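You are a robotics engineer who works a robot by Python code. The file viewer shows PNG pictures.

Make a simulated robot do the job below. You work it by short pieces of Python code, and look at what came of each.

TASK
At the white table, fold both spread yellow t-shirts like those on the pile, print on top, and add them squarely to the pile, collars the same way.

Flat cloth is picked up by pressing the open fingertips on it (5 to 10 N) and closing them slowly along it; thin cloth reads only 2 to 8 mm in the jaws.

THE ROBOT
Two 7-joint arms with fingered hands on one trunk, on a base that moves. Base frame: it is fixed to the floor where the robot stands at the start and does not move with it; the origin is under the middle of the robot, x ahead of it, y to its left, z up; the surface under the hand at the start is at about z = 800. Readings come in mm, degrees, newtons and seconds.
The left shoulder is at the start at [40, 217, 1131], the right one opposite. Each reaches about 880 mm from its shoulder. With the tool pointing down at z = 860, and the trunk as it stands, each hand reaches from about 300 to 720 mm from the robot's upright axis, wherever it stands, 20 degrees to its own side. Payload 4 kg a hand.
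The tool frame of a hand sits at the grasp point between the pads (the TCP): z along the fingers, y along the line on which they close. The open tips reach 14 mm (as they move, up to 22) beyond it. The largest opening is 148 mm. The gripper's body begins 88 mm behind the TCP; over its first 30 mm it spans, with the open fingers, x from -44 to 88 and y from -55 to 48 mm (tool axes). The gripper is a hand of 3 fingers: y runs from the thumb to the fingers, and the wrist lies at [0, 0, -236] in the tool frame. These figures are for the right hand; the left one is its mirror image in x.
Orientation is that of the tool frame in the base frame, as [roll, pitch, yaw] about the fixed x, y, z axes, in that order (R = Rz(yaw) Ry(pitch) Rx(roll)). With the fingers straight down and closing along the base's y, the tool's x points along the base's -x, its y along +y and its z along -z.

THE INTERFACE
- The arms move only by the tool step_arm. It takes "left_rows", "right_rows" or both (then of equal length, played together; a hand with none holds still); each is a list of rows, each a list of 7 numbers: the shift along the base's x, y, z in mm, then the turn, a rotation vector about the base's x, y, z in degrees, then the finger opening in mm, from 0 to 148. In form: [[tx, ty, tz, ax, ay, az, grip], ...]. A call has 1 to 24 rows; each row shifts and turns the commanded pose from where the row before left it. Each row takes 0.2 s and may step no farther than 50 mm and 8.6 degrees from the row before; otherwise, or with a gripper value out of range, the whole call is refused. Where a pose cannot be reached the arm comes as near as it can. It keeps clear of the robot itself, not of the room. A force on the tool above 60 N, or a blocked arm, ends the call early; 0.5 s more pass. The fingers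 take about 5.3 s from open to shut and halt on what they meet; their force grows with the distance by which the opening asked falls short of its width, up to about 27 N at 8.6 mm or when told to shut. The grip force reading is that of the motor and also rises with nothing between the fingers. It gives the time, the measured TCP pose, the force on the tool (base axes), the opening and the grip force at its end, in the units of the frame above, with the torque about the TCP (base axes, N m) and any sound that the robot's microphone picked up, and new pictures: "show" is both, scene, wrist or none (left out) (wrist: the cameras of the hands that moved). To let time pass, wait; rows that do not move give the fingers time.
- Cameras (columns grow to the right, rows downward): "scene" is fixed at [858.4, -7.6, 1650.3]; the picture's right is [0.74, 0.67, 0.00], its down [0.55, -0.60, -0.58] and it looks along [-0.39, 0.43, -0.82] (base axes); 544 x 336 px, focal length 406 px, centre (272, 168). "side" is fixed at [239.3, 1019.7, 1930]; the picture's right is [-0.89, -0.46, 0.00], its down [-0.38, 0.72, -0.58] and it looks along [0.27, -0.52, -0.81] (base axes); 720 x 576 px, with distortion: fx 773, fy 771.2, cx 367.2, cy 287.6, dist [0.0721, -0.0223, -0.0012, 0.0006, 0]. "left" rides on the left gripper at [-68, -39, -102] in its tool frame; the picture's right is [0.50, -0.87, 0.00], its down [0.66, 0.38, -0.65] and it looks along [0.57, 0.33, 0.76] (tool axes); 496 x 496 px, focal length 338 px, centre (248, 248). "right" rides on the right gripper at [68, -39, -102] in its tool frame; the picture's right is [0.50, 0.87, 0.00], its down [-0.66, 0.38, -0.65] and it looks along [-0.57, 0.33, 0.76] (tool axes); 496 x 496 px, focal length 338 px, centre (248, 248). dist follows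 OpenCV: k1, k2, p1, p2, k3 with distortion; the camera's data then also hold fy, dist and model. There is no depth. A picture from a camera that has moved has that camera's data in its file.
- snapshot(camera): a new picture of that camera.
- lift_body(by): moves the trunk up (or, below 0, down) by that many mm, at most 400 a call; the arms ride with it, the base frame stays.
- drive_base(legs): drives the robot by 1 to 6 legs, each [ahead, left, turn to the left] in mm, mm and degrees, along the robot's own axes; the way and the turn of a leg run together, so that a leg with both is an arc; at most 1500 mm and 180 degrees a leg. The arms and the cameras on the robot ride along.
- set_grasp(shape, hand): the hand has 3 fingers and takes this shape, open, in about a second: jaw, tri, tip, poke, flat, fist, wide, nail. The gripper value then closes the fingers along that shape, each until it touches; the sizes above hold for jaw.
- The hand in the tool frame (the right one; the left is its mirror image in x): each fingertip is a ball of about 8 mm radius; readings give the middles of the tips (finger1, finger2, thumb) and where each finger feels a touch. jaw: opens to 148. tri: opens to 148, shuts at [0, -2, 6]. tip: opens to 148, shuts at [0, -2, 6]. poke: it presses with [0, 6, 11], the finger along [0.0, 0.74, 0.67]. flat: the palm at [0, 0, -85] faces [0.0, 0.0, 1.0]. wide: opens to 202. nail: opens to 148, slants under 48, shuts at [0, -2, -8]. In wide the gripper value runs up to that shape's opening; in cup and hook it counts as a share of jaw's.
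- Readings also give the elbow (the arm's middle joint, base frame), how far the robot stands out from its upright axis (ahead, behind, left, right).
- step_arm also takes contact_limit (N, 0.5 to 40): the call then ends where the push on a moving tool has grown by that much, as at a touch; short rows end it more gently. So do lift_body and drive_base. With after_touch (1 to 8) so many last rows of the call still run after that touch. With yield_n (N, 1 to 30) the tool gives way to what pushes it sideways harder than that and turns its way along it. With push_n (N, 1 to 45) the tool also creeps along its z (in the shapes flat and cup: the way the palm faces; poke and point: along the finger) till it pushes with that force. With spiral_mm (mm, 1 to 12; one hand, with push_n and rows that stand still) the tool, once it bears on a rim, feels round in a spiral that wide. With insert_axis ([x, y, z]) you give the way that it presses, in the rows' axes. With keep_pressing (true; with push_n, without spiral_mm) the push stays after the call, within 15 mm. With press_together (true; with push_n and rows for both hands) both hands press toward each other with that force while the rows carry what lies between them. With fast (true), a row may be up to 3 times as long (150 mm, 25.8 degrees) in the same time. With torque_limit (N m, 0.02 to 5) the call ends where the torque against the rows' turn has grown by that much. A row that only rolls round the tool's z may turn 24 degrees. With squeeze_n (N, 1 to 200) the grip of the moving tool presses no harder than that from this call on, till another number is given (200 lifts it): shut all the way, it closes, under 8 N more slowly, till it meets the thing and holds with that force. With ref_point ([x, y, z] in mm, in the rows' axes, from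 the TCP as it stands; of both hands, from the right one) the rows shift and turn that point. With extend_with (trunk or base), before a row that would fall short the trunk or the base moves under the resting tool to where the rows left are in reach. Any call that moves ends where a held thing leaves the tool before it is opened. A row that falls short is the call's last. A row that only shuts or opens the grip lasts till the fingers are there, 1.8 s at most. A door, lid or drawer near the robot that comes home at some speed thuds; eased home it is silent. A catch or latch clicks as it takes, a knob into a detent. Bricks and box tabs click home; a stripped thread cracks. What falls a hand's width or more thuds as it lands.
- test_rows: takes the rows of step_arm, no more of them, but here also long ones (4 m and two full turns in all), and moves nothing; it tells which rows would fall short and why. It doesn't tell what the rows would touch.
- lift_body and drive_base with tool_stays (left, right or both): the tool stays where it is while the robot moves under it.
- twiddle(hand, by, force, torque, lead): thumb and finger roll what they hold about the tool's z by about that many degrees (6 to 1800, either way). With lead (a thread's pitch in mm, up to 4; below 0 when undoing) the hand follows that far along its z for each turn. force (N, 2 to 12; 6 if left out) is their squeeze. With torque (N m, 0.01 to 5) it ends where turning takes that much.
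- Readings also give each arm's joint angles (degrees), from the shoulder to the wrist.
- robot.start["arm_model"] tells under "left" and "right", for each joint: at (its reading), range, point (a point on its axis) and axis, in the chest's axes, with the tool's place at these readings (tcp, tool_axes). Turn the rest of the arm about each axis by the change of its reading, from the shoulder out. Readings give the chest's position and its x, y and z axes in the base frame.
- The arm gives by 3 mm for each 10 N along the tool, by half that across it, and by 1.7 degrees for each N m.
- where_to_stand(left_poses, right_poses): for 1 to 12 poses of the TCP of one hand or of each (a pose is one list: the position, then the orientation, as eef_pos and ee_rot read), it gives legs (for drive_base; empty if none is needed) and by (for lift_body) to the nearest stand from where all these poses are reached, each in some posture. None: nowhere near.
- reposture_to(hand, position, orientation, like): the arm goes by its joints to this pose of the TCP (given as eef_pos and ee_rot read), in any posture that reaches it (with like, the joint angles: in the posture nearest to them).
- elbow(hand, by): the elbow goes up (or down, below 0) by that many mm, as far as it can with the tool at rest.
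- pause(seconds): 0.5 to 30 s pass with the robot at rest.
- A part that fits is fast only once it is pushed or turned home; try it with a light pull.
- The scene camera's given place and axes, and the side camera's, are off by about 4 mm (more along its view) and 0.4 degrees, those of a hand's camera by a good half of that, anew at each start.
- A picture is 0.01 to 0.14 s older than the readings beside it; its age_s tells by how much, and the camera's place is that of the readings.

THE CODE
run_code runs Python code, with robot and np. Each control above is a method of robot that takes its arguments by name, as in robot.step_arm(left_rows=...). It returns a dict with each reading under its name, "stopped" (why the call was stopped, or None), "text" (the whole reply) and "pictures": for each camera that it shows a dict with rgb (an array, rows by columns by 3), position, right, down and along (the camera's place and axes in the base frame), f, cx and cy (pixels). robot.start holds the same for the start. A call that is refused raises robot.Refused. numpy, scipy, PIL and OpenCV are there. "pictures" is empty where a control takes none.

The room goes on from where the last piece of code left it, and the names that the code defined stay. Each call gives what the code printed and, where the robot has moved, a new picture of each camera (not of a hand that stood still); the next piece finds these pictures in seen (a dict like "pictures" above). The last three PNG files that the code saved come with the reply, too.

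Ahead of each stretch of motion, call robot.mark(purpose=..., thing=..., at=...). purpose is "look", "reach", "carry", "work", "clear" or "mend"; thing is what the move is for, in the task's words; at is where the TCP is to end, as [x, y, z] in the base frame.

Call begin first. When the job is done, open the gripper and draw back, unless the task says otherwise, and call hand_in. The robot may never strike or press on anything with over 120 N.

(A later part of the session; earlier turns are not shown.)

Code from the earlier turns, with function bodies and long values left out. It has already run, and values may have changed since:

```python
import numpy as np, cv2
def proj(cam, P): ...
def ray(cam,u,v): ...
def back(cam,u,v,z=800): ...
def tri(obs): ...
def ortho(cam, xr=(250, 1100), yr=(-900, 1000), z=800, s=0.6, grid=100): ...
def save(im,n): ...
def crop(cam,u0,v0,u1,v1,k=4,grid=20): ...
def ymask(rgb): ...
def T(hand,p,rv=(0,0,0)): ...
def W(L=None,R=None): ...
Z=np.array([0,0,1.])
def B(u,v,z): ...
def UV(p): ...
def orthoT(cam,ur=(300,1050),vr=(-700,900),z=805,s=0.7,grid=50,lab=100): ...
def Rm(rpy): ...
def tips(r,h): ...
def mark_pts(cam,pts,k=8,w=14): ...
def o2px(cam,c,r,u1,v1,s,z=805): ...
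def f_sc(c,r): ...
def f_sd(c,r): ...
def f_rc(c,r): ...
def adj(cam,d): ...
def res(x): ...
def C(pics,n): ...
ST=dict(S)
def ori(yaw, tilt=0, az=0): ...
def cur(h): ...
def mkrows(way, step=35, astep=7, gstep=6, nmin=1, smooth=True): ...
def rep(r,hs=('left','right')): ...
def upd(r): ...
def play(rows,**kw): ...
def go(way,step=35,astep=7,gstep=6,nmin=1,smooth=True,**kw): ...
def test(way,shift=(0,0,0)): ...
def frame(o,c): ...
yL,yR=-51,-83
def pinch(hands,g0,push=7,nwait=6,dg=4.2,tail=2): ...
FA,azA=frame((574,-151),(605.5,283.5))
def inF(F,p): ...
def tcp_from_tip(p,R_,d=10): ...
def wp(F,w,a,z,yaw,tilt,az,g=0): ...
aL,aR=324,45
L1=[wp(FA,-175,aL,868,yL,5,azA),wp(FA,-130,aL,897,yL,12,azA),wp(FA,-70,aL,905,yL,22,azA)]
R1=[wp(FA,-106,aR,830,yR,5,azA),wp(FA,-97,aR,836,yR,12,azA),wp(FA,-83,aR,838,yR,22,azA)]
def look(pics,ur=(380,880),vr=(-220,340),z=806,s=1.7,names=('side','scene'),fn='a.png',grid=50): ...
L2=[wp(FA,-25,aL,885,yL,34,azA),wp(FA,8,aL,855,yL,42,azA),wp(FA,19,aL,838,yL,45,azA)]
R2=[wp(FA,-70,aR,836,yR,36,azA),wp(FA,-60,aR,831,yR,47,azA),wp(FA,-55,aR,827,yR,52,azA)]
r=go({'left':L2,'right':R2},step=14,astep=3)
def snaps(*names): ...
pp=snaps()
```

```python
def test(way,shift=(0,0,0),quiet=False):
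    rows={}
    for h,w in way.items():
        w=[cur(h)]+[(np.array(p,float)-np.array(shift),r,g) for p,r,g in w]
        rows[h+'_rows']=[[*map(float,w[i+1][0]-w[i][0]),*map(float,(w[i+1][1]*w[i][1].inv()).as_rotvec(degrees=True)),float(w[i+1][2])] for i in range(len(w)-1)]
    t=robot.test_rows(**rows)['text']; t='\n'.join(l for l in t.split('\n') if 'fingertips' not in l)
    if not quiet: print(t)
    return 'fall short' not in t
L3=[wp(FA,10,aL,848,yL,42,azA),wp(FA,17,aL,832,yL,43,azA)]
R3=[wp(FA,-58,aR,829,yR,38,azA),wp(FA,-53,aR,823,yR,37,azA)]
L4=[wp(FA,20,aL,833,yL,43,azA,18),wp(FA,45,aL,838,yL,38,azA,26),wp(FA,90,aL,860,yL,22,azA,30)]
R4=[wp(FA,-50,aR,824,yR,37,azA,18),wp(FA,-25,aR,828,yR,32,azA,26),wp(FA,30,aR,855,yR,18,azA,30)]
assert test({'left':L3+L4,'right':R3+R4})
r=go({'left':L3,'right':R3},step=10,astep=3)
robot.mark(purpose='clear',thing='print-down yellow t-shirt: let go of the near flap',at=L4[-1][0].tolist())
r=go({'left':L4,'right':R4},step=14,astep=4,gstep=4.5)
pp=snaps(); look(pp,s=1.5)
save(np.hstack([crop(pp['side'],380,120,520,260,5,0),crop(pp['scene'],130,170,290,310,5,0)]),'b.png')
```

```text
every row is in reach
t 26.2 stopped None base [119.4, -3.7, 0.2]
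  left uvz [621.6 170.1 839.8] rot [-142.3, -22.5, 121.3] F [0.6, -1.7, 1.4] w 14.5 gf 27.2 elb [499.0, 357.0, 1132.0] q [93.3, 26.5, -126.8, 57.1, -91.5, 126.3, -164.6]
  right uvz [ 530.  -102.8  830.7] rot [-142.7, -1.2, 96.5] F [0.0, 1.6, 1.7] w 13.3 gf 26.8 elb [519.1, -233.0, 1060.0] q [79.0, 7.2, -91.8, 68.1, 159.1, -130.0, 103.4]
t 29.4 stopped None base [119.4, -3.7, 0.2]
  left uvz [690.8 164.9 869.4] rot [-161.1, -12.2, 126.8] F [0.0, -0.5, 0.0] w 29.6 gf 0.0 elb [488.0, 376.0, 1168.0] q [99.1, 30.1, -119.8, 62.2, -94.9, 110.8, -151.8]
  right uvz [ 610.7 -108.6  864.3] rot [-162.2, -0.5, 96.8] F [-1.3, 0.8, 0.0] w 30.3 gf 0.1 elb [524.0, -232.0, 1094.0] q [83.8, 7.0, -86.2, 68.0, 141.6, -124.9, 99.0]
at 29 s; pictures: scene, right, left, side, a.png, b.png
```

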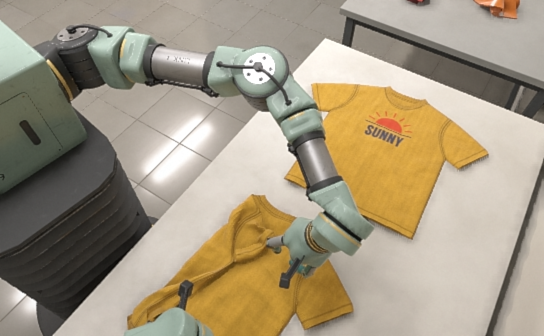

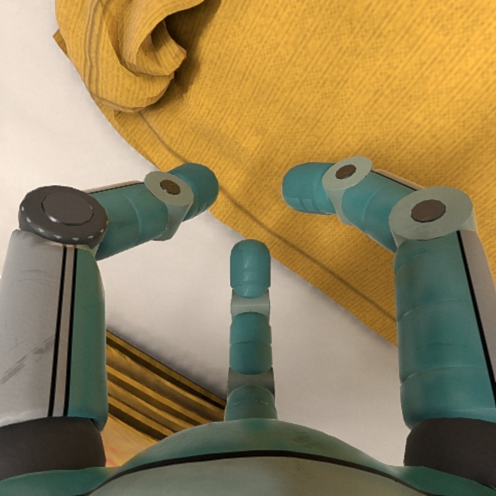

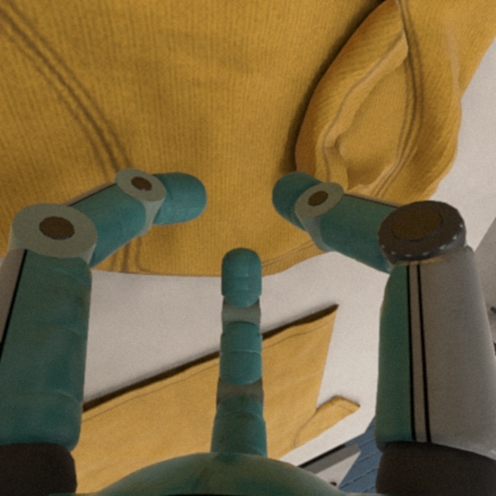

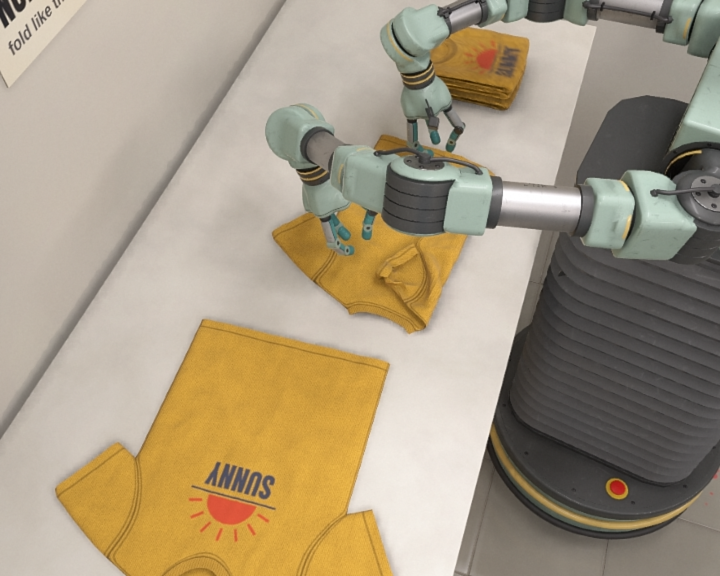

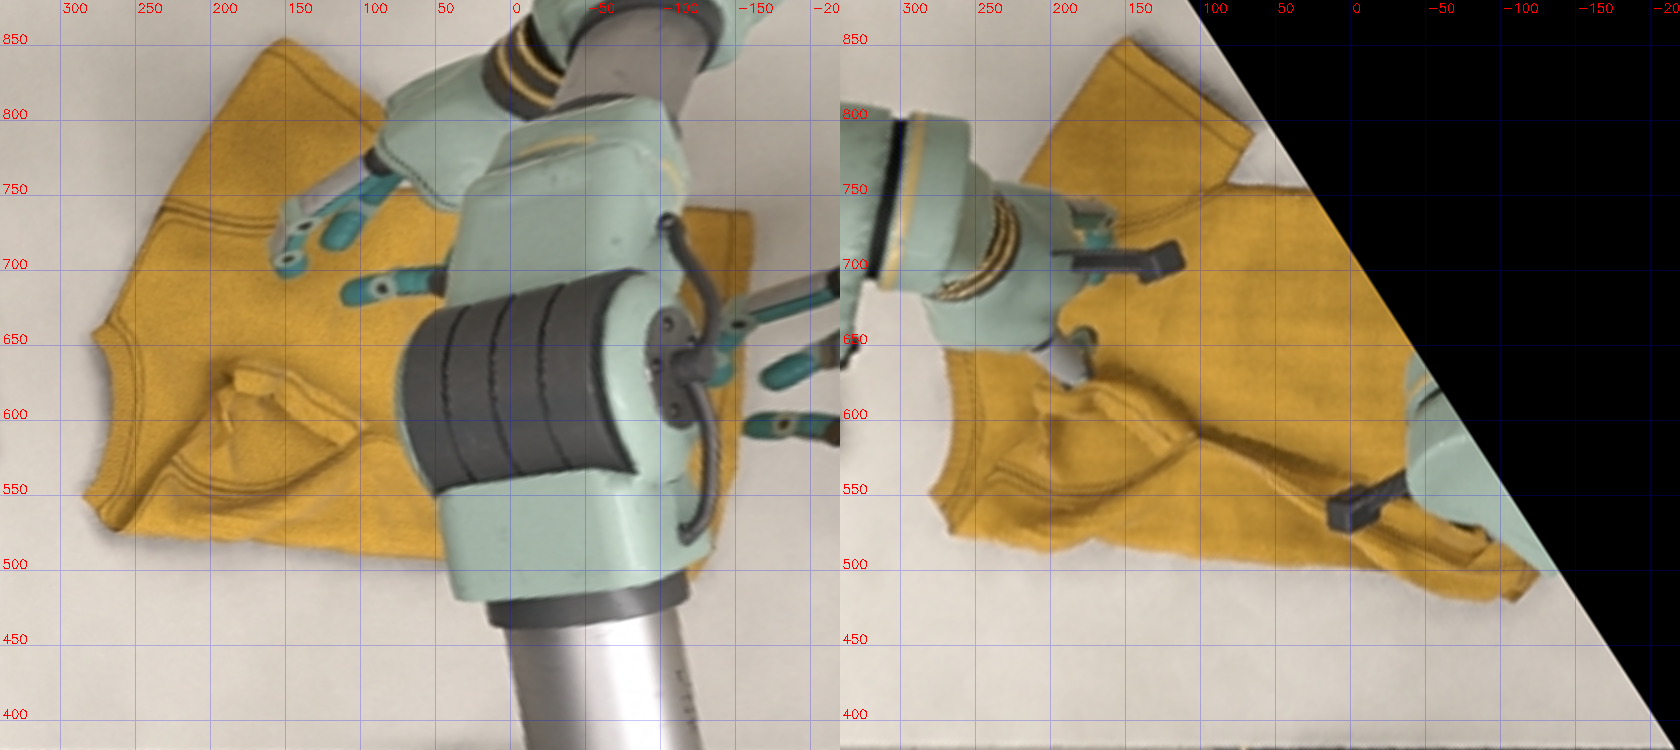

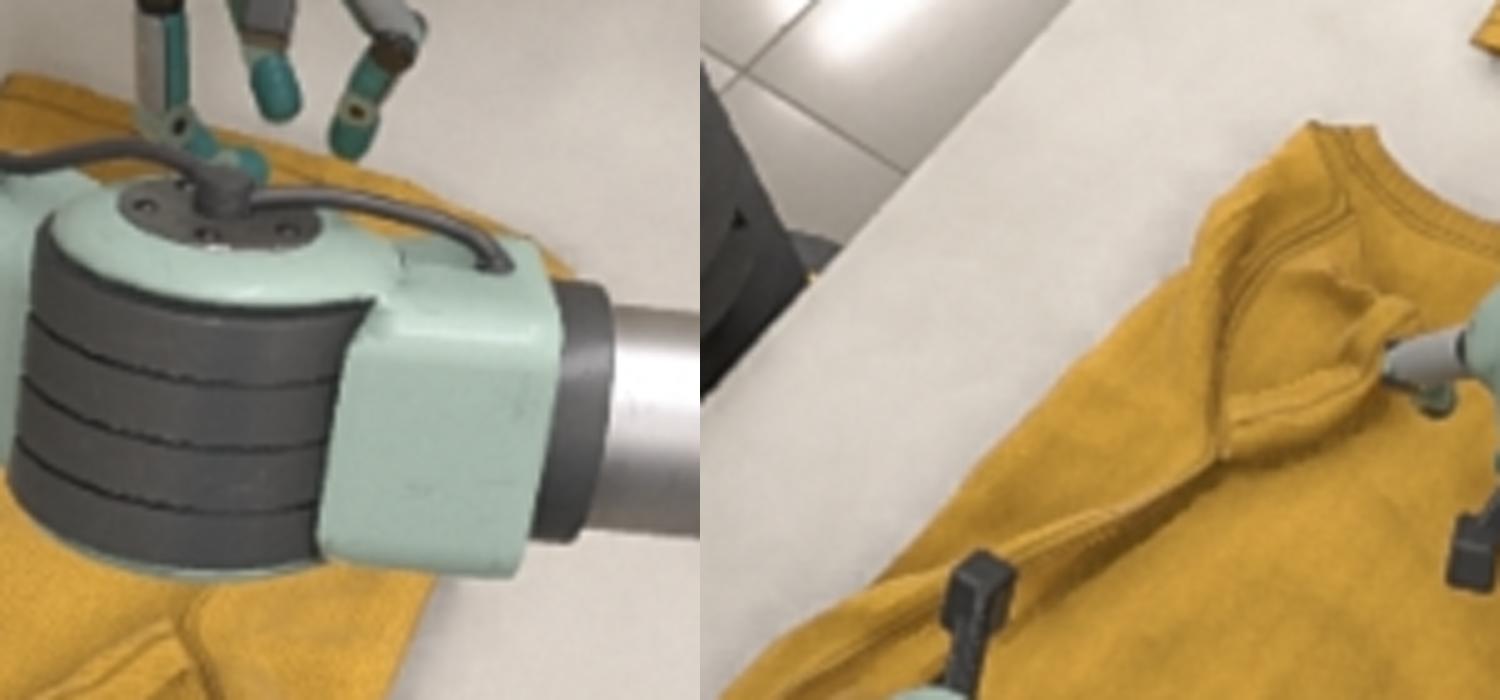

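```python
save(crop(pp['right'],20,0,280,200,4,20),'a.png')
save(crop(pp['scene'],115,250,235,336,9,10),'b.png')
look(pp,(440,620),(-170,30),z=812,s=4,names=('right','scene'),fn='c.png',grid=10)
```

```text
at 29 s; pictures: a.png, b.png, c.png
```

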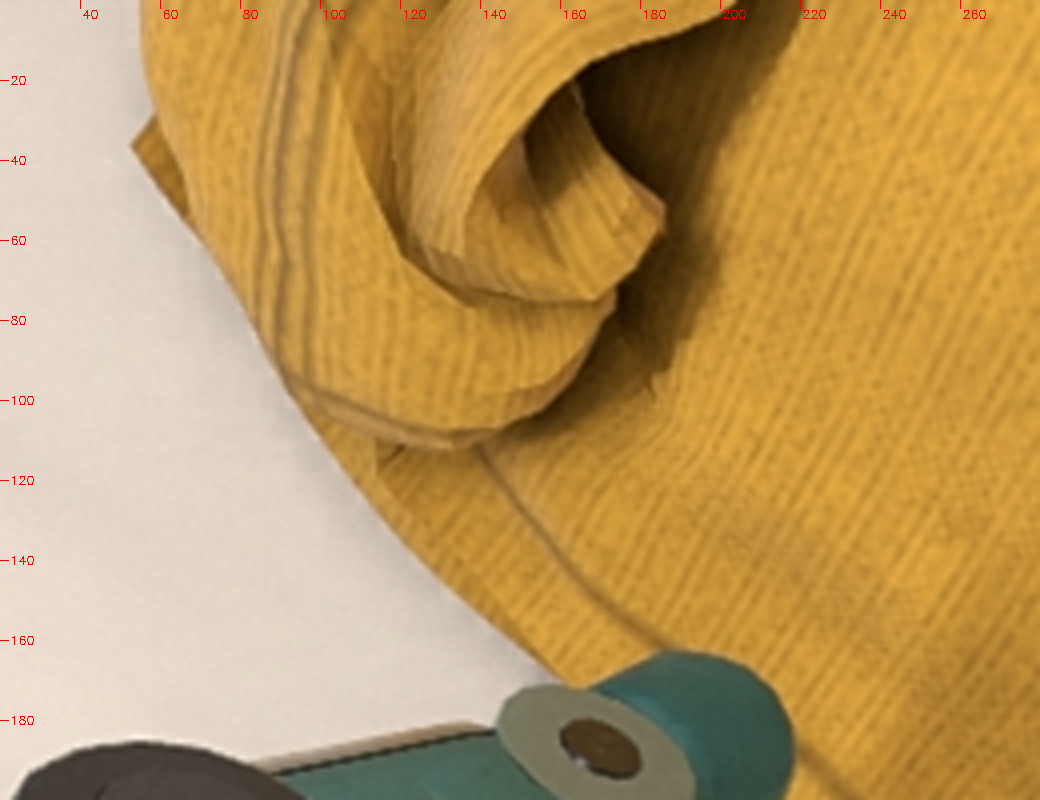

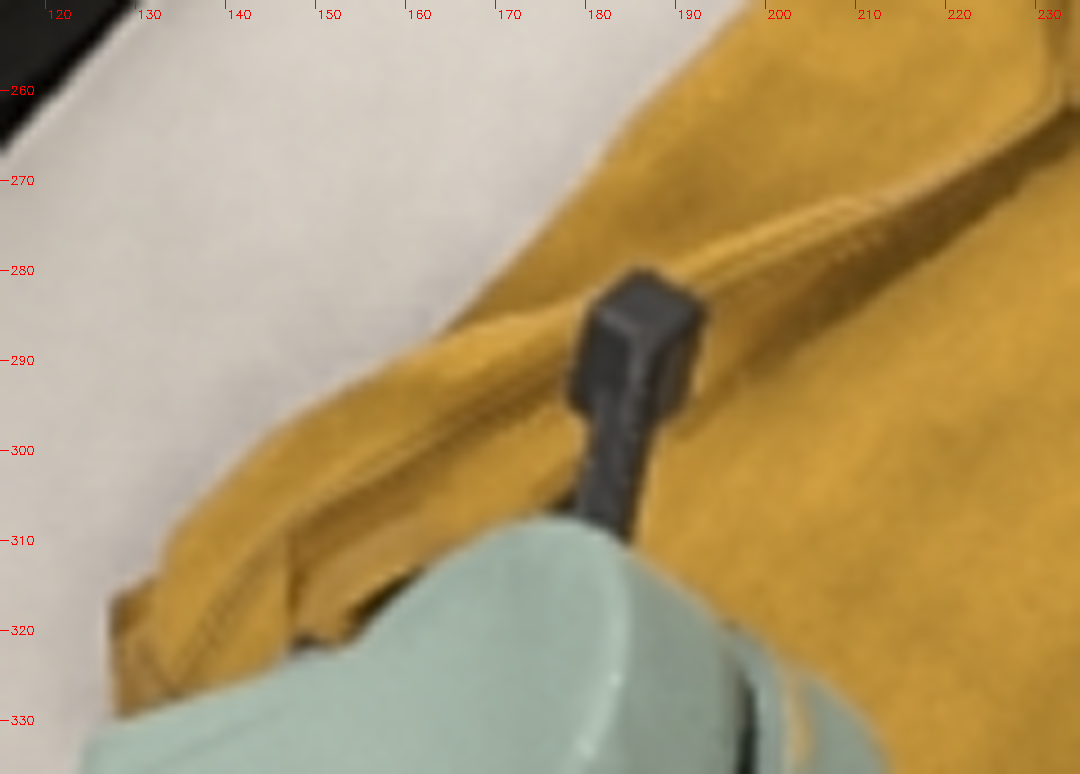

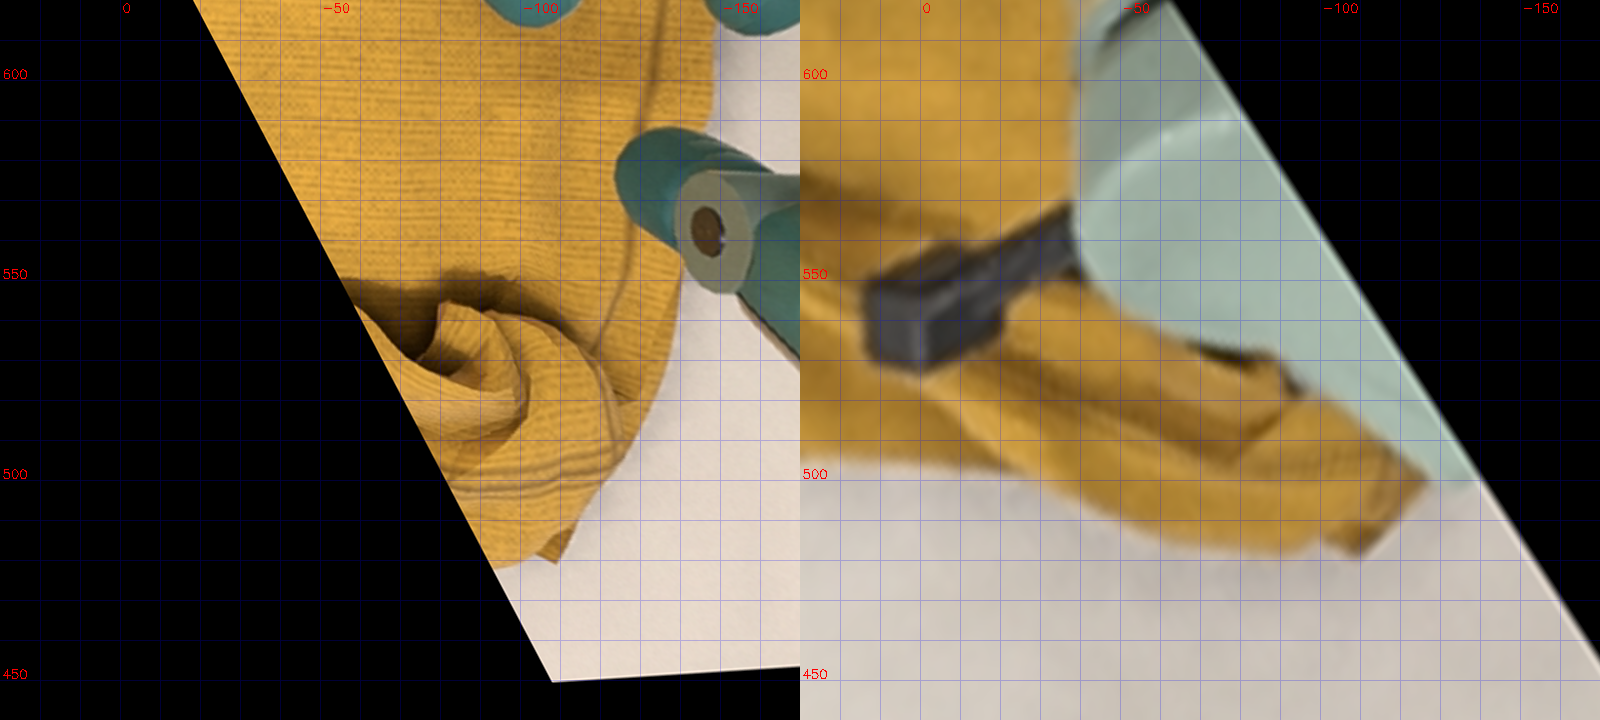

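```python
save(crop(pp['left'],270,0,496,260,4,20),'a.png')
save(np.hstack([crop(pp['side'],340,220,470,345,6,10),crop(pp['scene'],200,180,294,274,8,10)[:750]]),'b.png')
look(pp,(490,690),(70,300),z=815,s=3.2,names=('side','scene'),fn='c.png',grid=10)
```

```text
at 29 s; pictures: a.png, b.png, c.png
```

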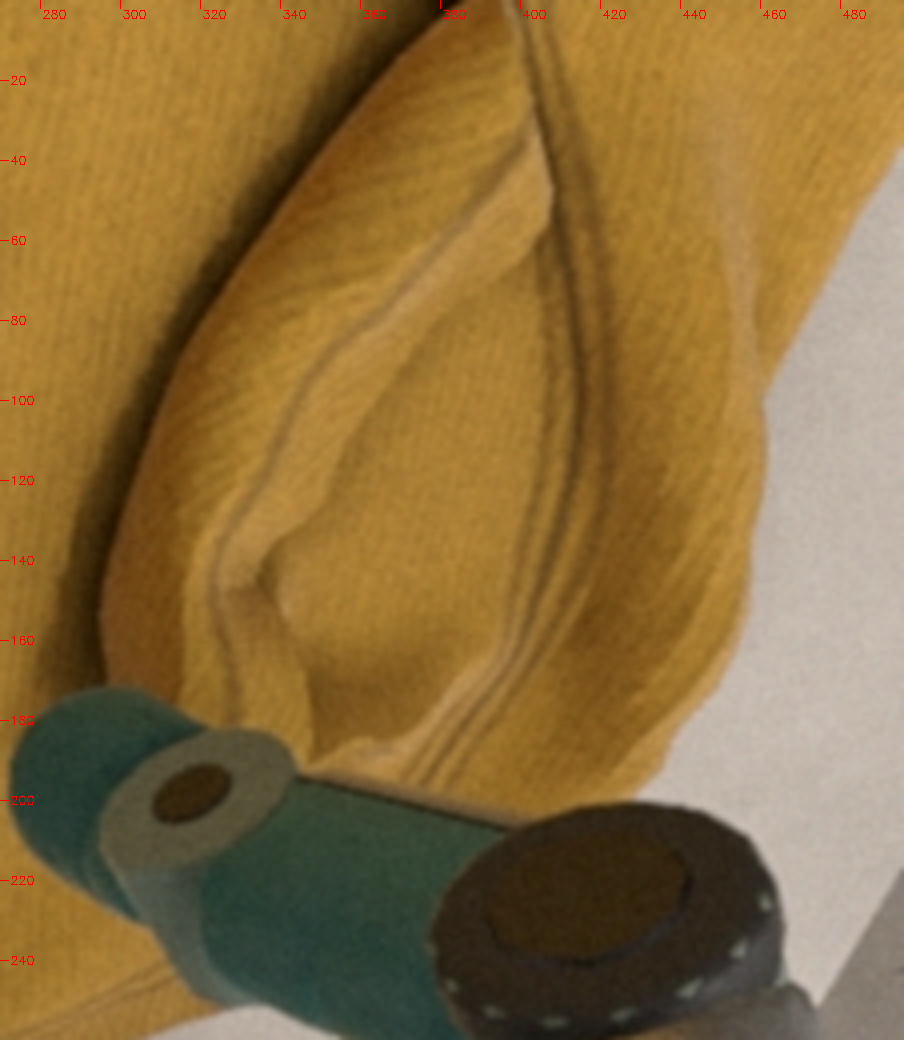

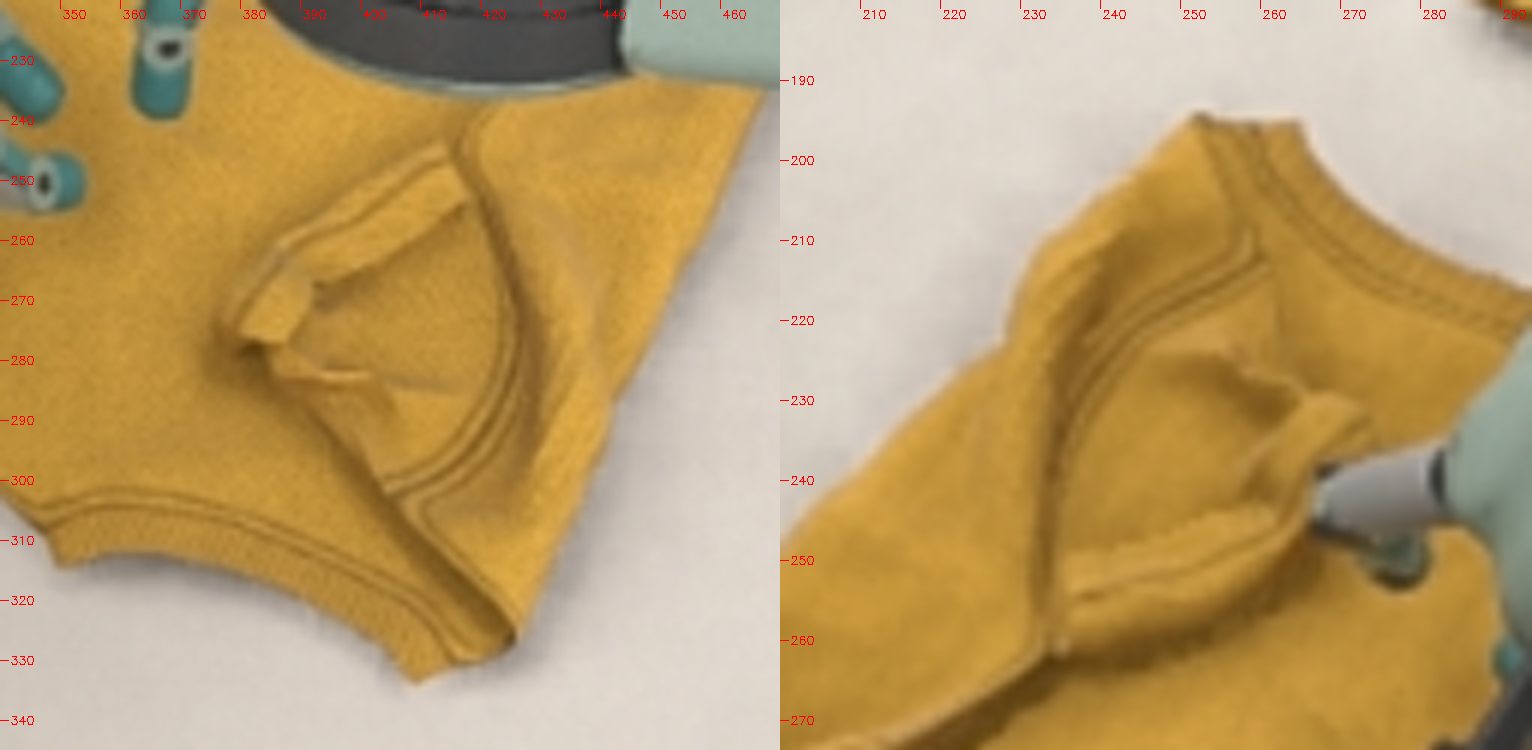

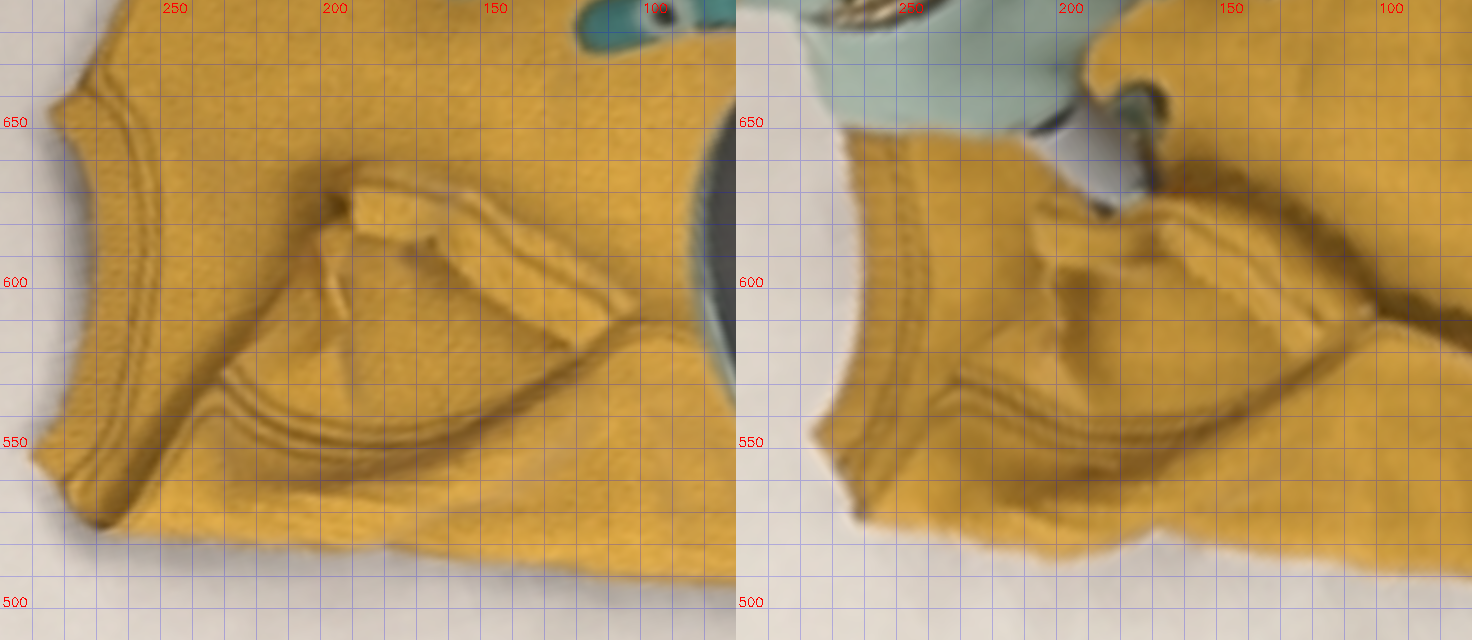

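```python
pm=B(503,-98,0)
pLf=B(822,135,0)
robot.mark(purpose='mend',thing='print-down yellow t-shirt: straighten the bunched hem corner',at=(pm+820*Z).tolist())
way={'right':[(B(545,-102,866),ori(yR,6,azA),24),(pm+852*Z,ori(yR),21)],'left':[(B(760,150,880),ori(yL,8,azA),30),(pLf+870*Z,ori(yL),30)]}
assert test(way)
r=go(way,step=22,astep=4)
pp=snaps()
def overlay(cam,pts,col=(255,0,0),k=2):
    im=cv2.resize(np.ascontiguousarray(cam['rgb']),None,fx=k,fy=k,interpolation=cv2.INTER_CUBIC)
    for p in pts:
        uv,_=proj(cam,p); cv2.circle(im,(int(uv[0]*k),int(uv[1]*k)),4,col,2)
    return im
t=tips(ST,'right'); t[:,2]=818
save(overlay(C(pp,'right'),list(t)+[pm+818*Z]),'a.png')
```

```text
every row is in reach
t 31.5 stopped None base [119.4, -3.7, 0.2]
  right uvz [502.8 -98.7 852.7] rot [179.9, -0.2, 96.9] F [0.1, 0.7, -0.7] w 20.6 gf 0.0 elb [514.0, -298.0, 1081.0] q [81.6, 17.4, -88.0, 115.5, 119.4, -113.4, 128.0]
  left uvz [821.4 135.2 869.7] rot [-179.9, 0.0, 128.9] F [0.1, 0.0, -0.2] w 29.8 gf 0.0 elb [512.0, 318.0, 1150.0] q [95.0, 20.4, -114.1, 40.2, -98.3, 94.8, -152.6]
at 31 s; pictures: scene, right, left, side, a.png
```

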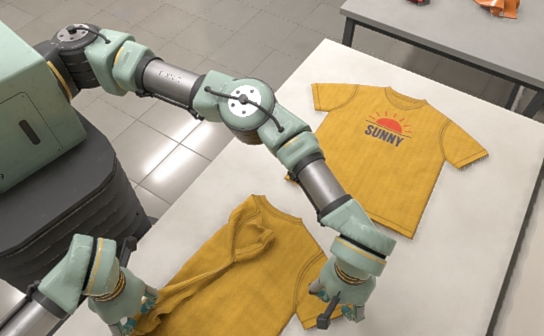

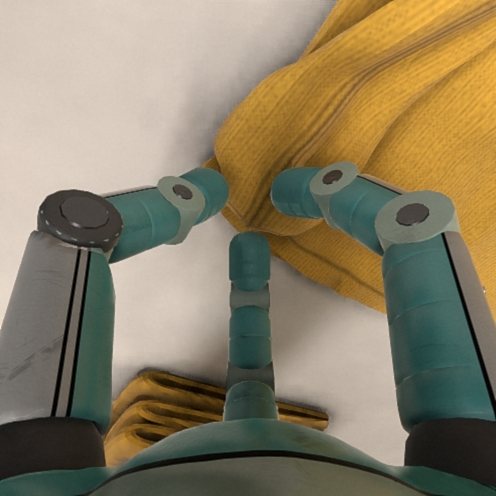

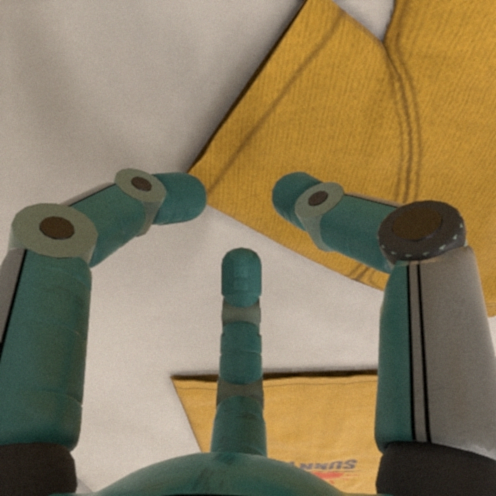

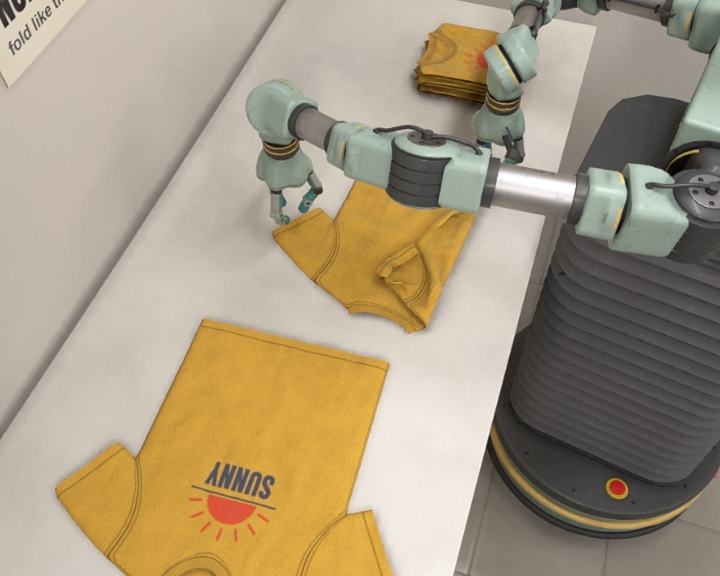

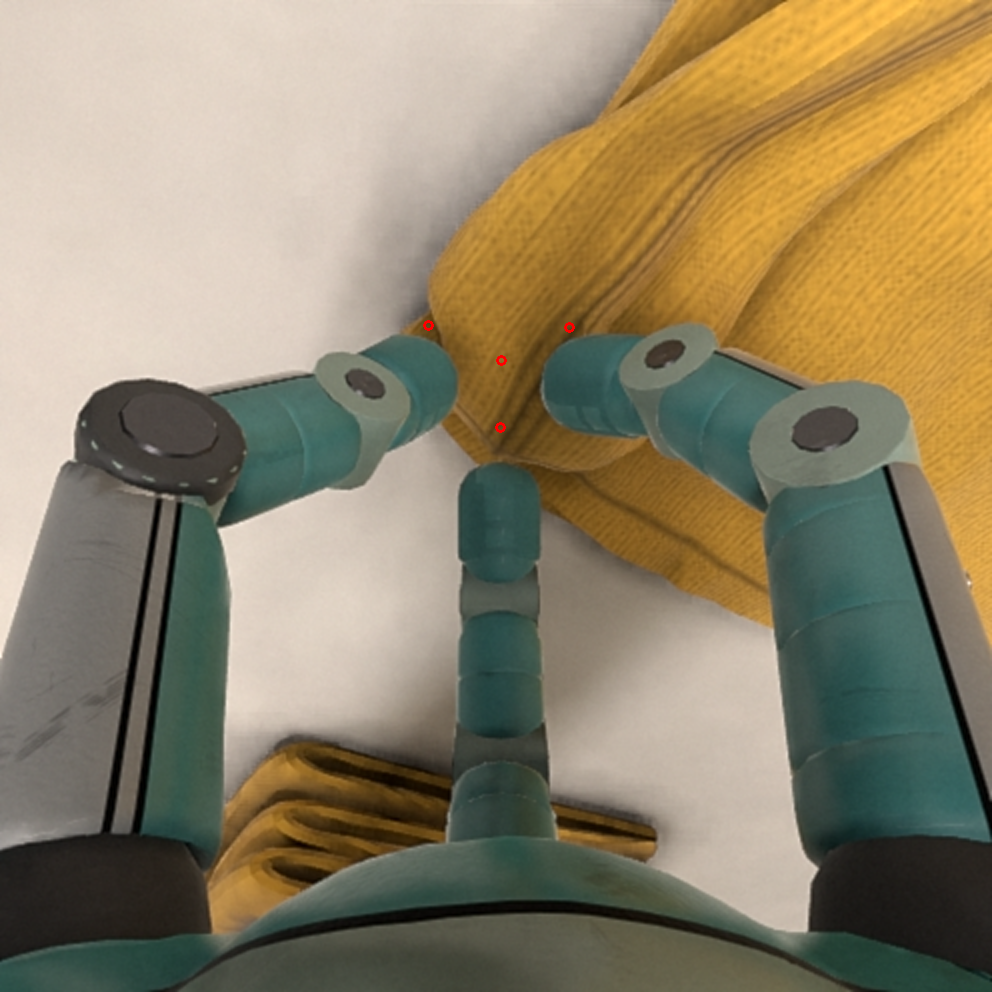

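```python
pm=B(506,-97,0)
r=go({'right':[(pm+828*Z,ori(yR),21)]},step=10)
r=pinch(['right'],21,push=6,nwait=5,dg=4.2); print(r['right_fingertips'])
p0=np.array(r['right_eef_pos'])
r=go({'right':[(p0+B(6,-3,14),ori(yR),0),(p0+B(24,-12,24),ori(yR,4,azA),0)]},step=8)
```

```text
t 32.5 stopped None base [119.4, -3.7, 0.2]
  right uvz [506.  -96.9 828. ] rot [180.0, -0.2, 97.0] F [0.7, 0.0, -0.5] w 20.4 gf 0.2 elb [511.0, -296.0, 1061.0] q [78.4, 17.1, -88.8, 113.8, 115.5, -112.6, 126.2]
t 36.1 stopped None base [119.4, -3.7, 0.2]
  right uvz [505.6 -96.9 814.9] rot [180.0, -0.2, 97.0] F [-1.5, -0.1, 5.4] w 12.6 gf 26.6 elb [508.0, -296.0, 1050.0] q [76.7, 17.1, -89.3, 113.2, 113.4, -112.0, 125.2]
[[6.8, 4.1, 3.2], [-8.3, 4.2, 2.4], [-0.5, -7.8, 3.1]]
t 37.8 stopped None base [119.4, -3.7, 0.2]
  right uvz [ 529.6 -108.9  836.3] rot [-176.0, -0.1, 97.0] F [-0.3, 0.2, -0.2] w 12.6 gf 26.6 elb [512.0, -299.0, 1071.0] q [79.9, 17.5, -87.8, 106.0, 121.2, -112.7, 118.1]
at 38 s; pictures: scene, right, side
```

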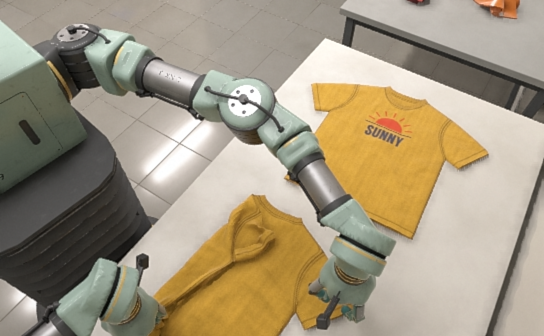

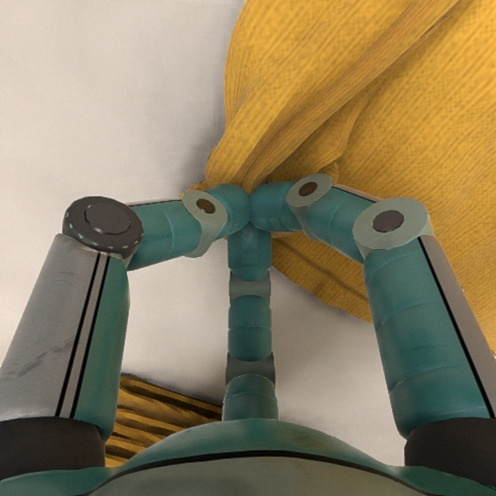

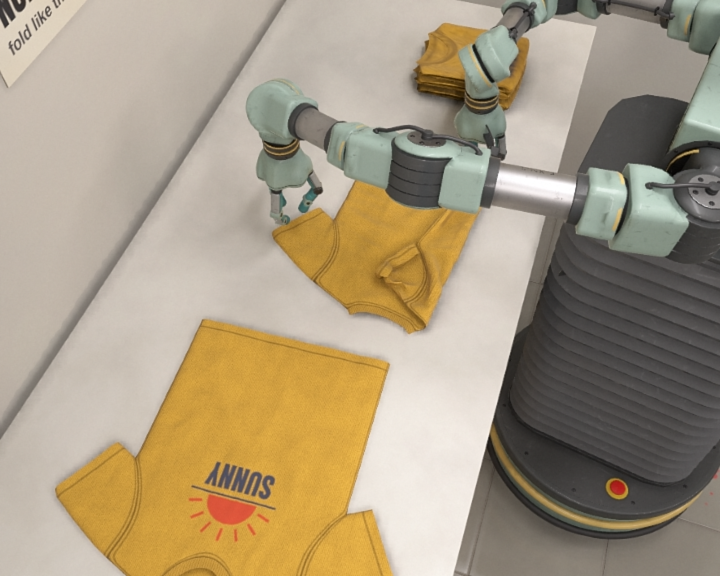

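```python
pp=snaps()
look(pp,(440,640),(-190,60),z=808,s=3.2,names=('right','scene'),fn='c.png',grid=10)
save(crop(pp['right'],150,0,496,340,3,20),'a.png')
```

```text
at 38 s; pictures: c.png, a.png
```

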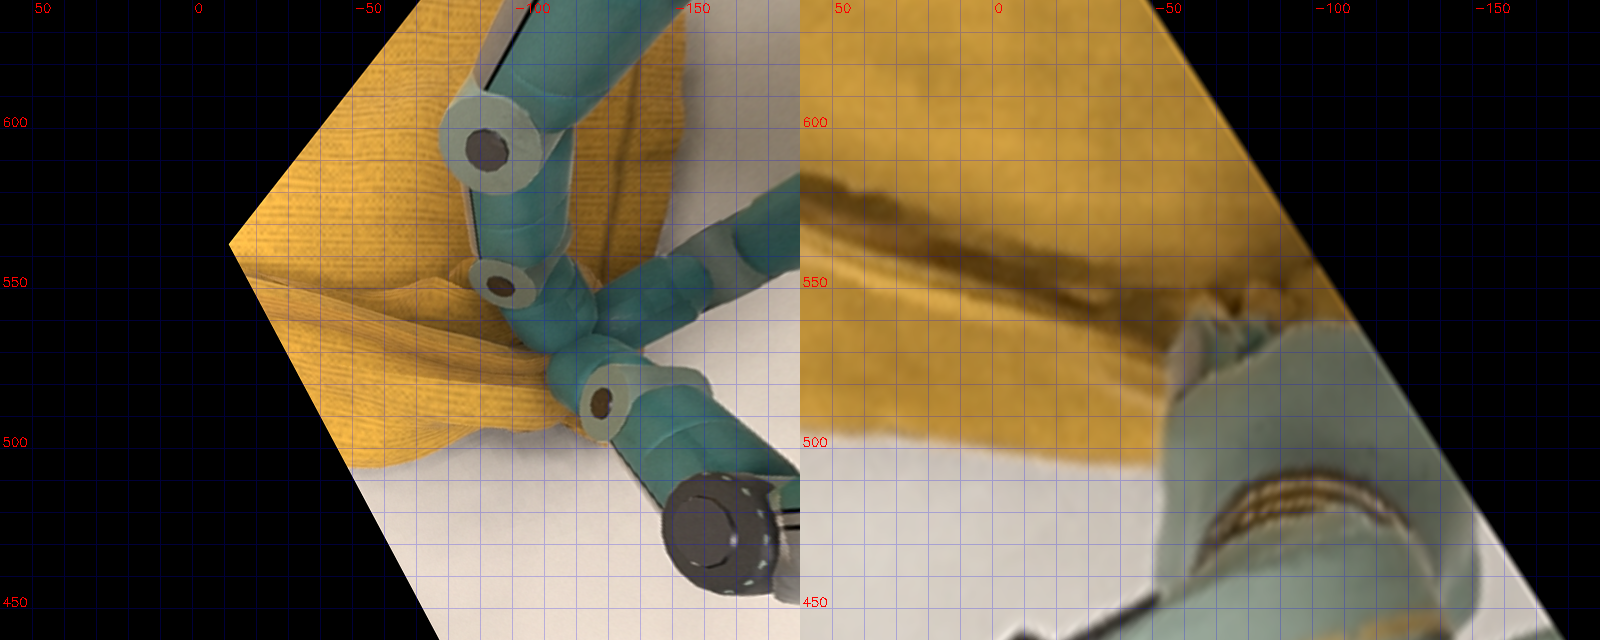

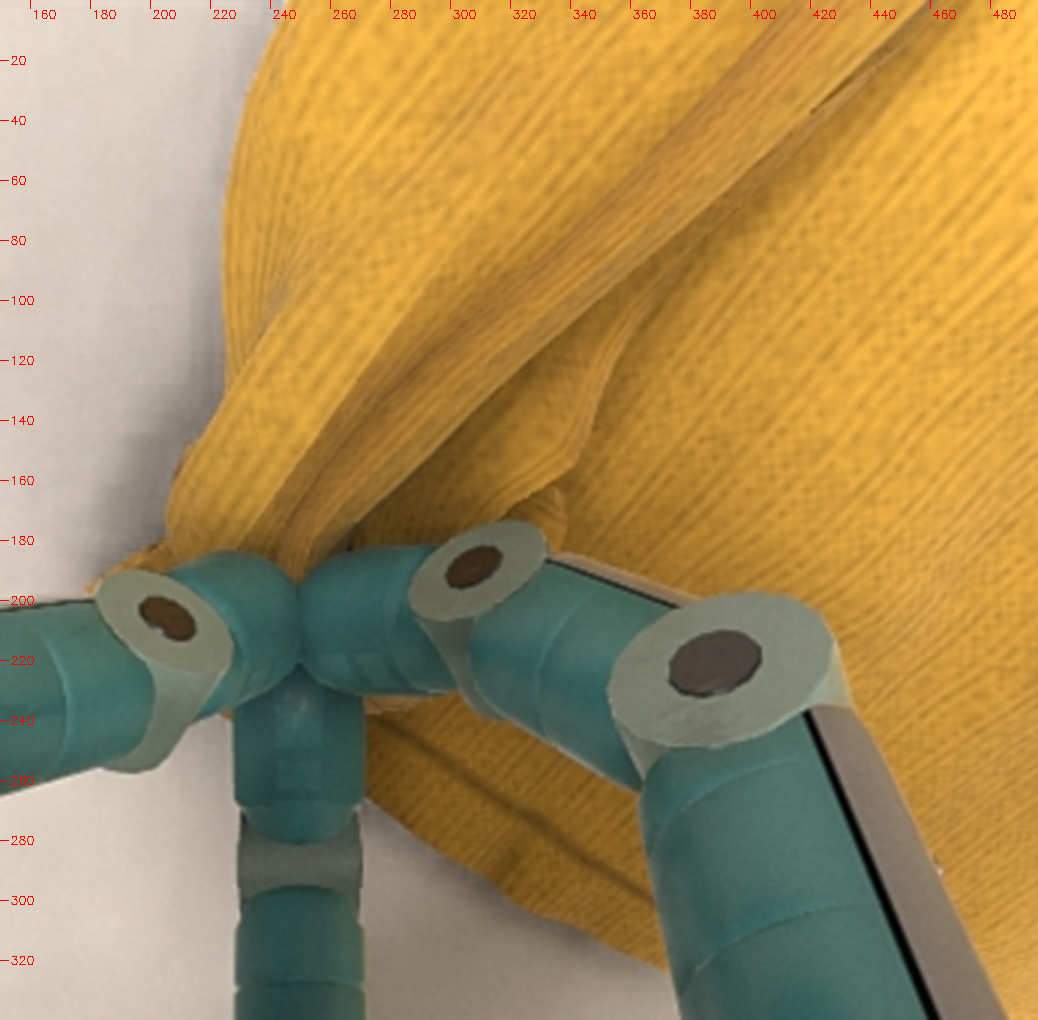

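```python
r=go({'right':[(B(536,-117,858),ori(yR,8,azA),0)]},step=8)
pp=snaps()
look(pp,(440,640),(-190,60),z=806,s=3.2,names=('right','scene'),fn='c.png',grid=10)
save(crop(pp['right'],100,0,496,340,3,20),'a.png')
```

```text
t 39.1 stopped None base [119.4, -3.7, 0.2]
  right uvz [ 535.7 -116.4  857.6] rot [-171.8, 0.0, 97.2] F [-0.1, 0.4, -0.7] w 12.6 gf 26.9 elb [515.0, -299.0, 1091.0] q [83.1, 17.6, -87.8, 101.5, 129.0, -114.2, 114.5]
at 39 s; pictures: scene, right, side, c.png, a.png
```

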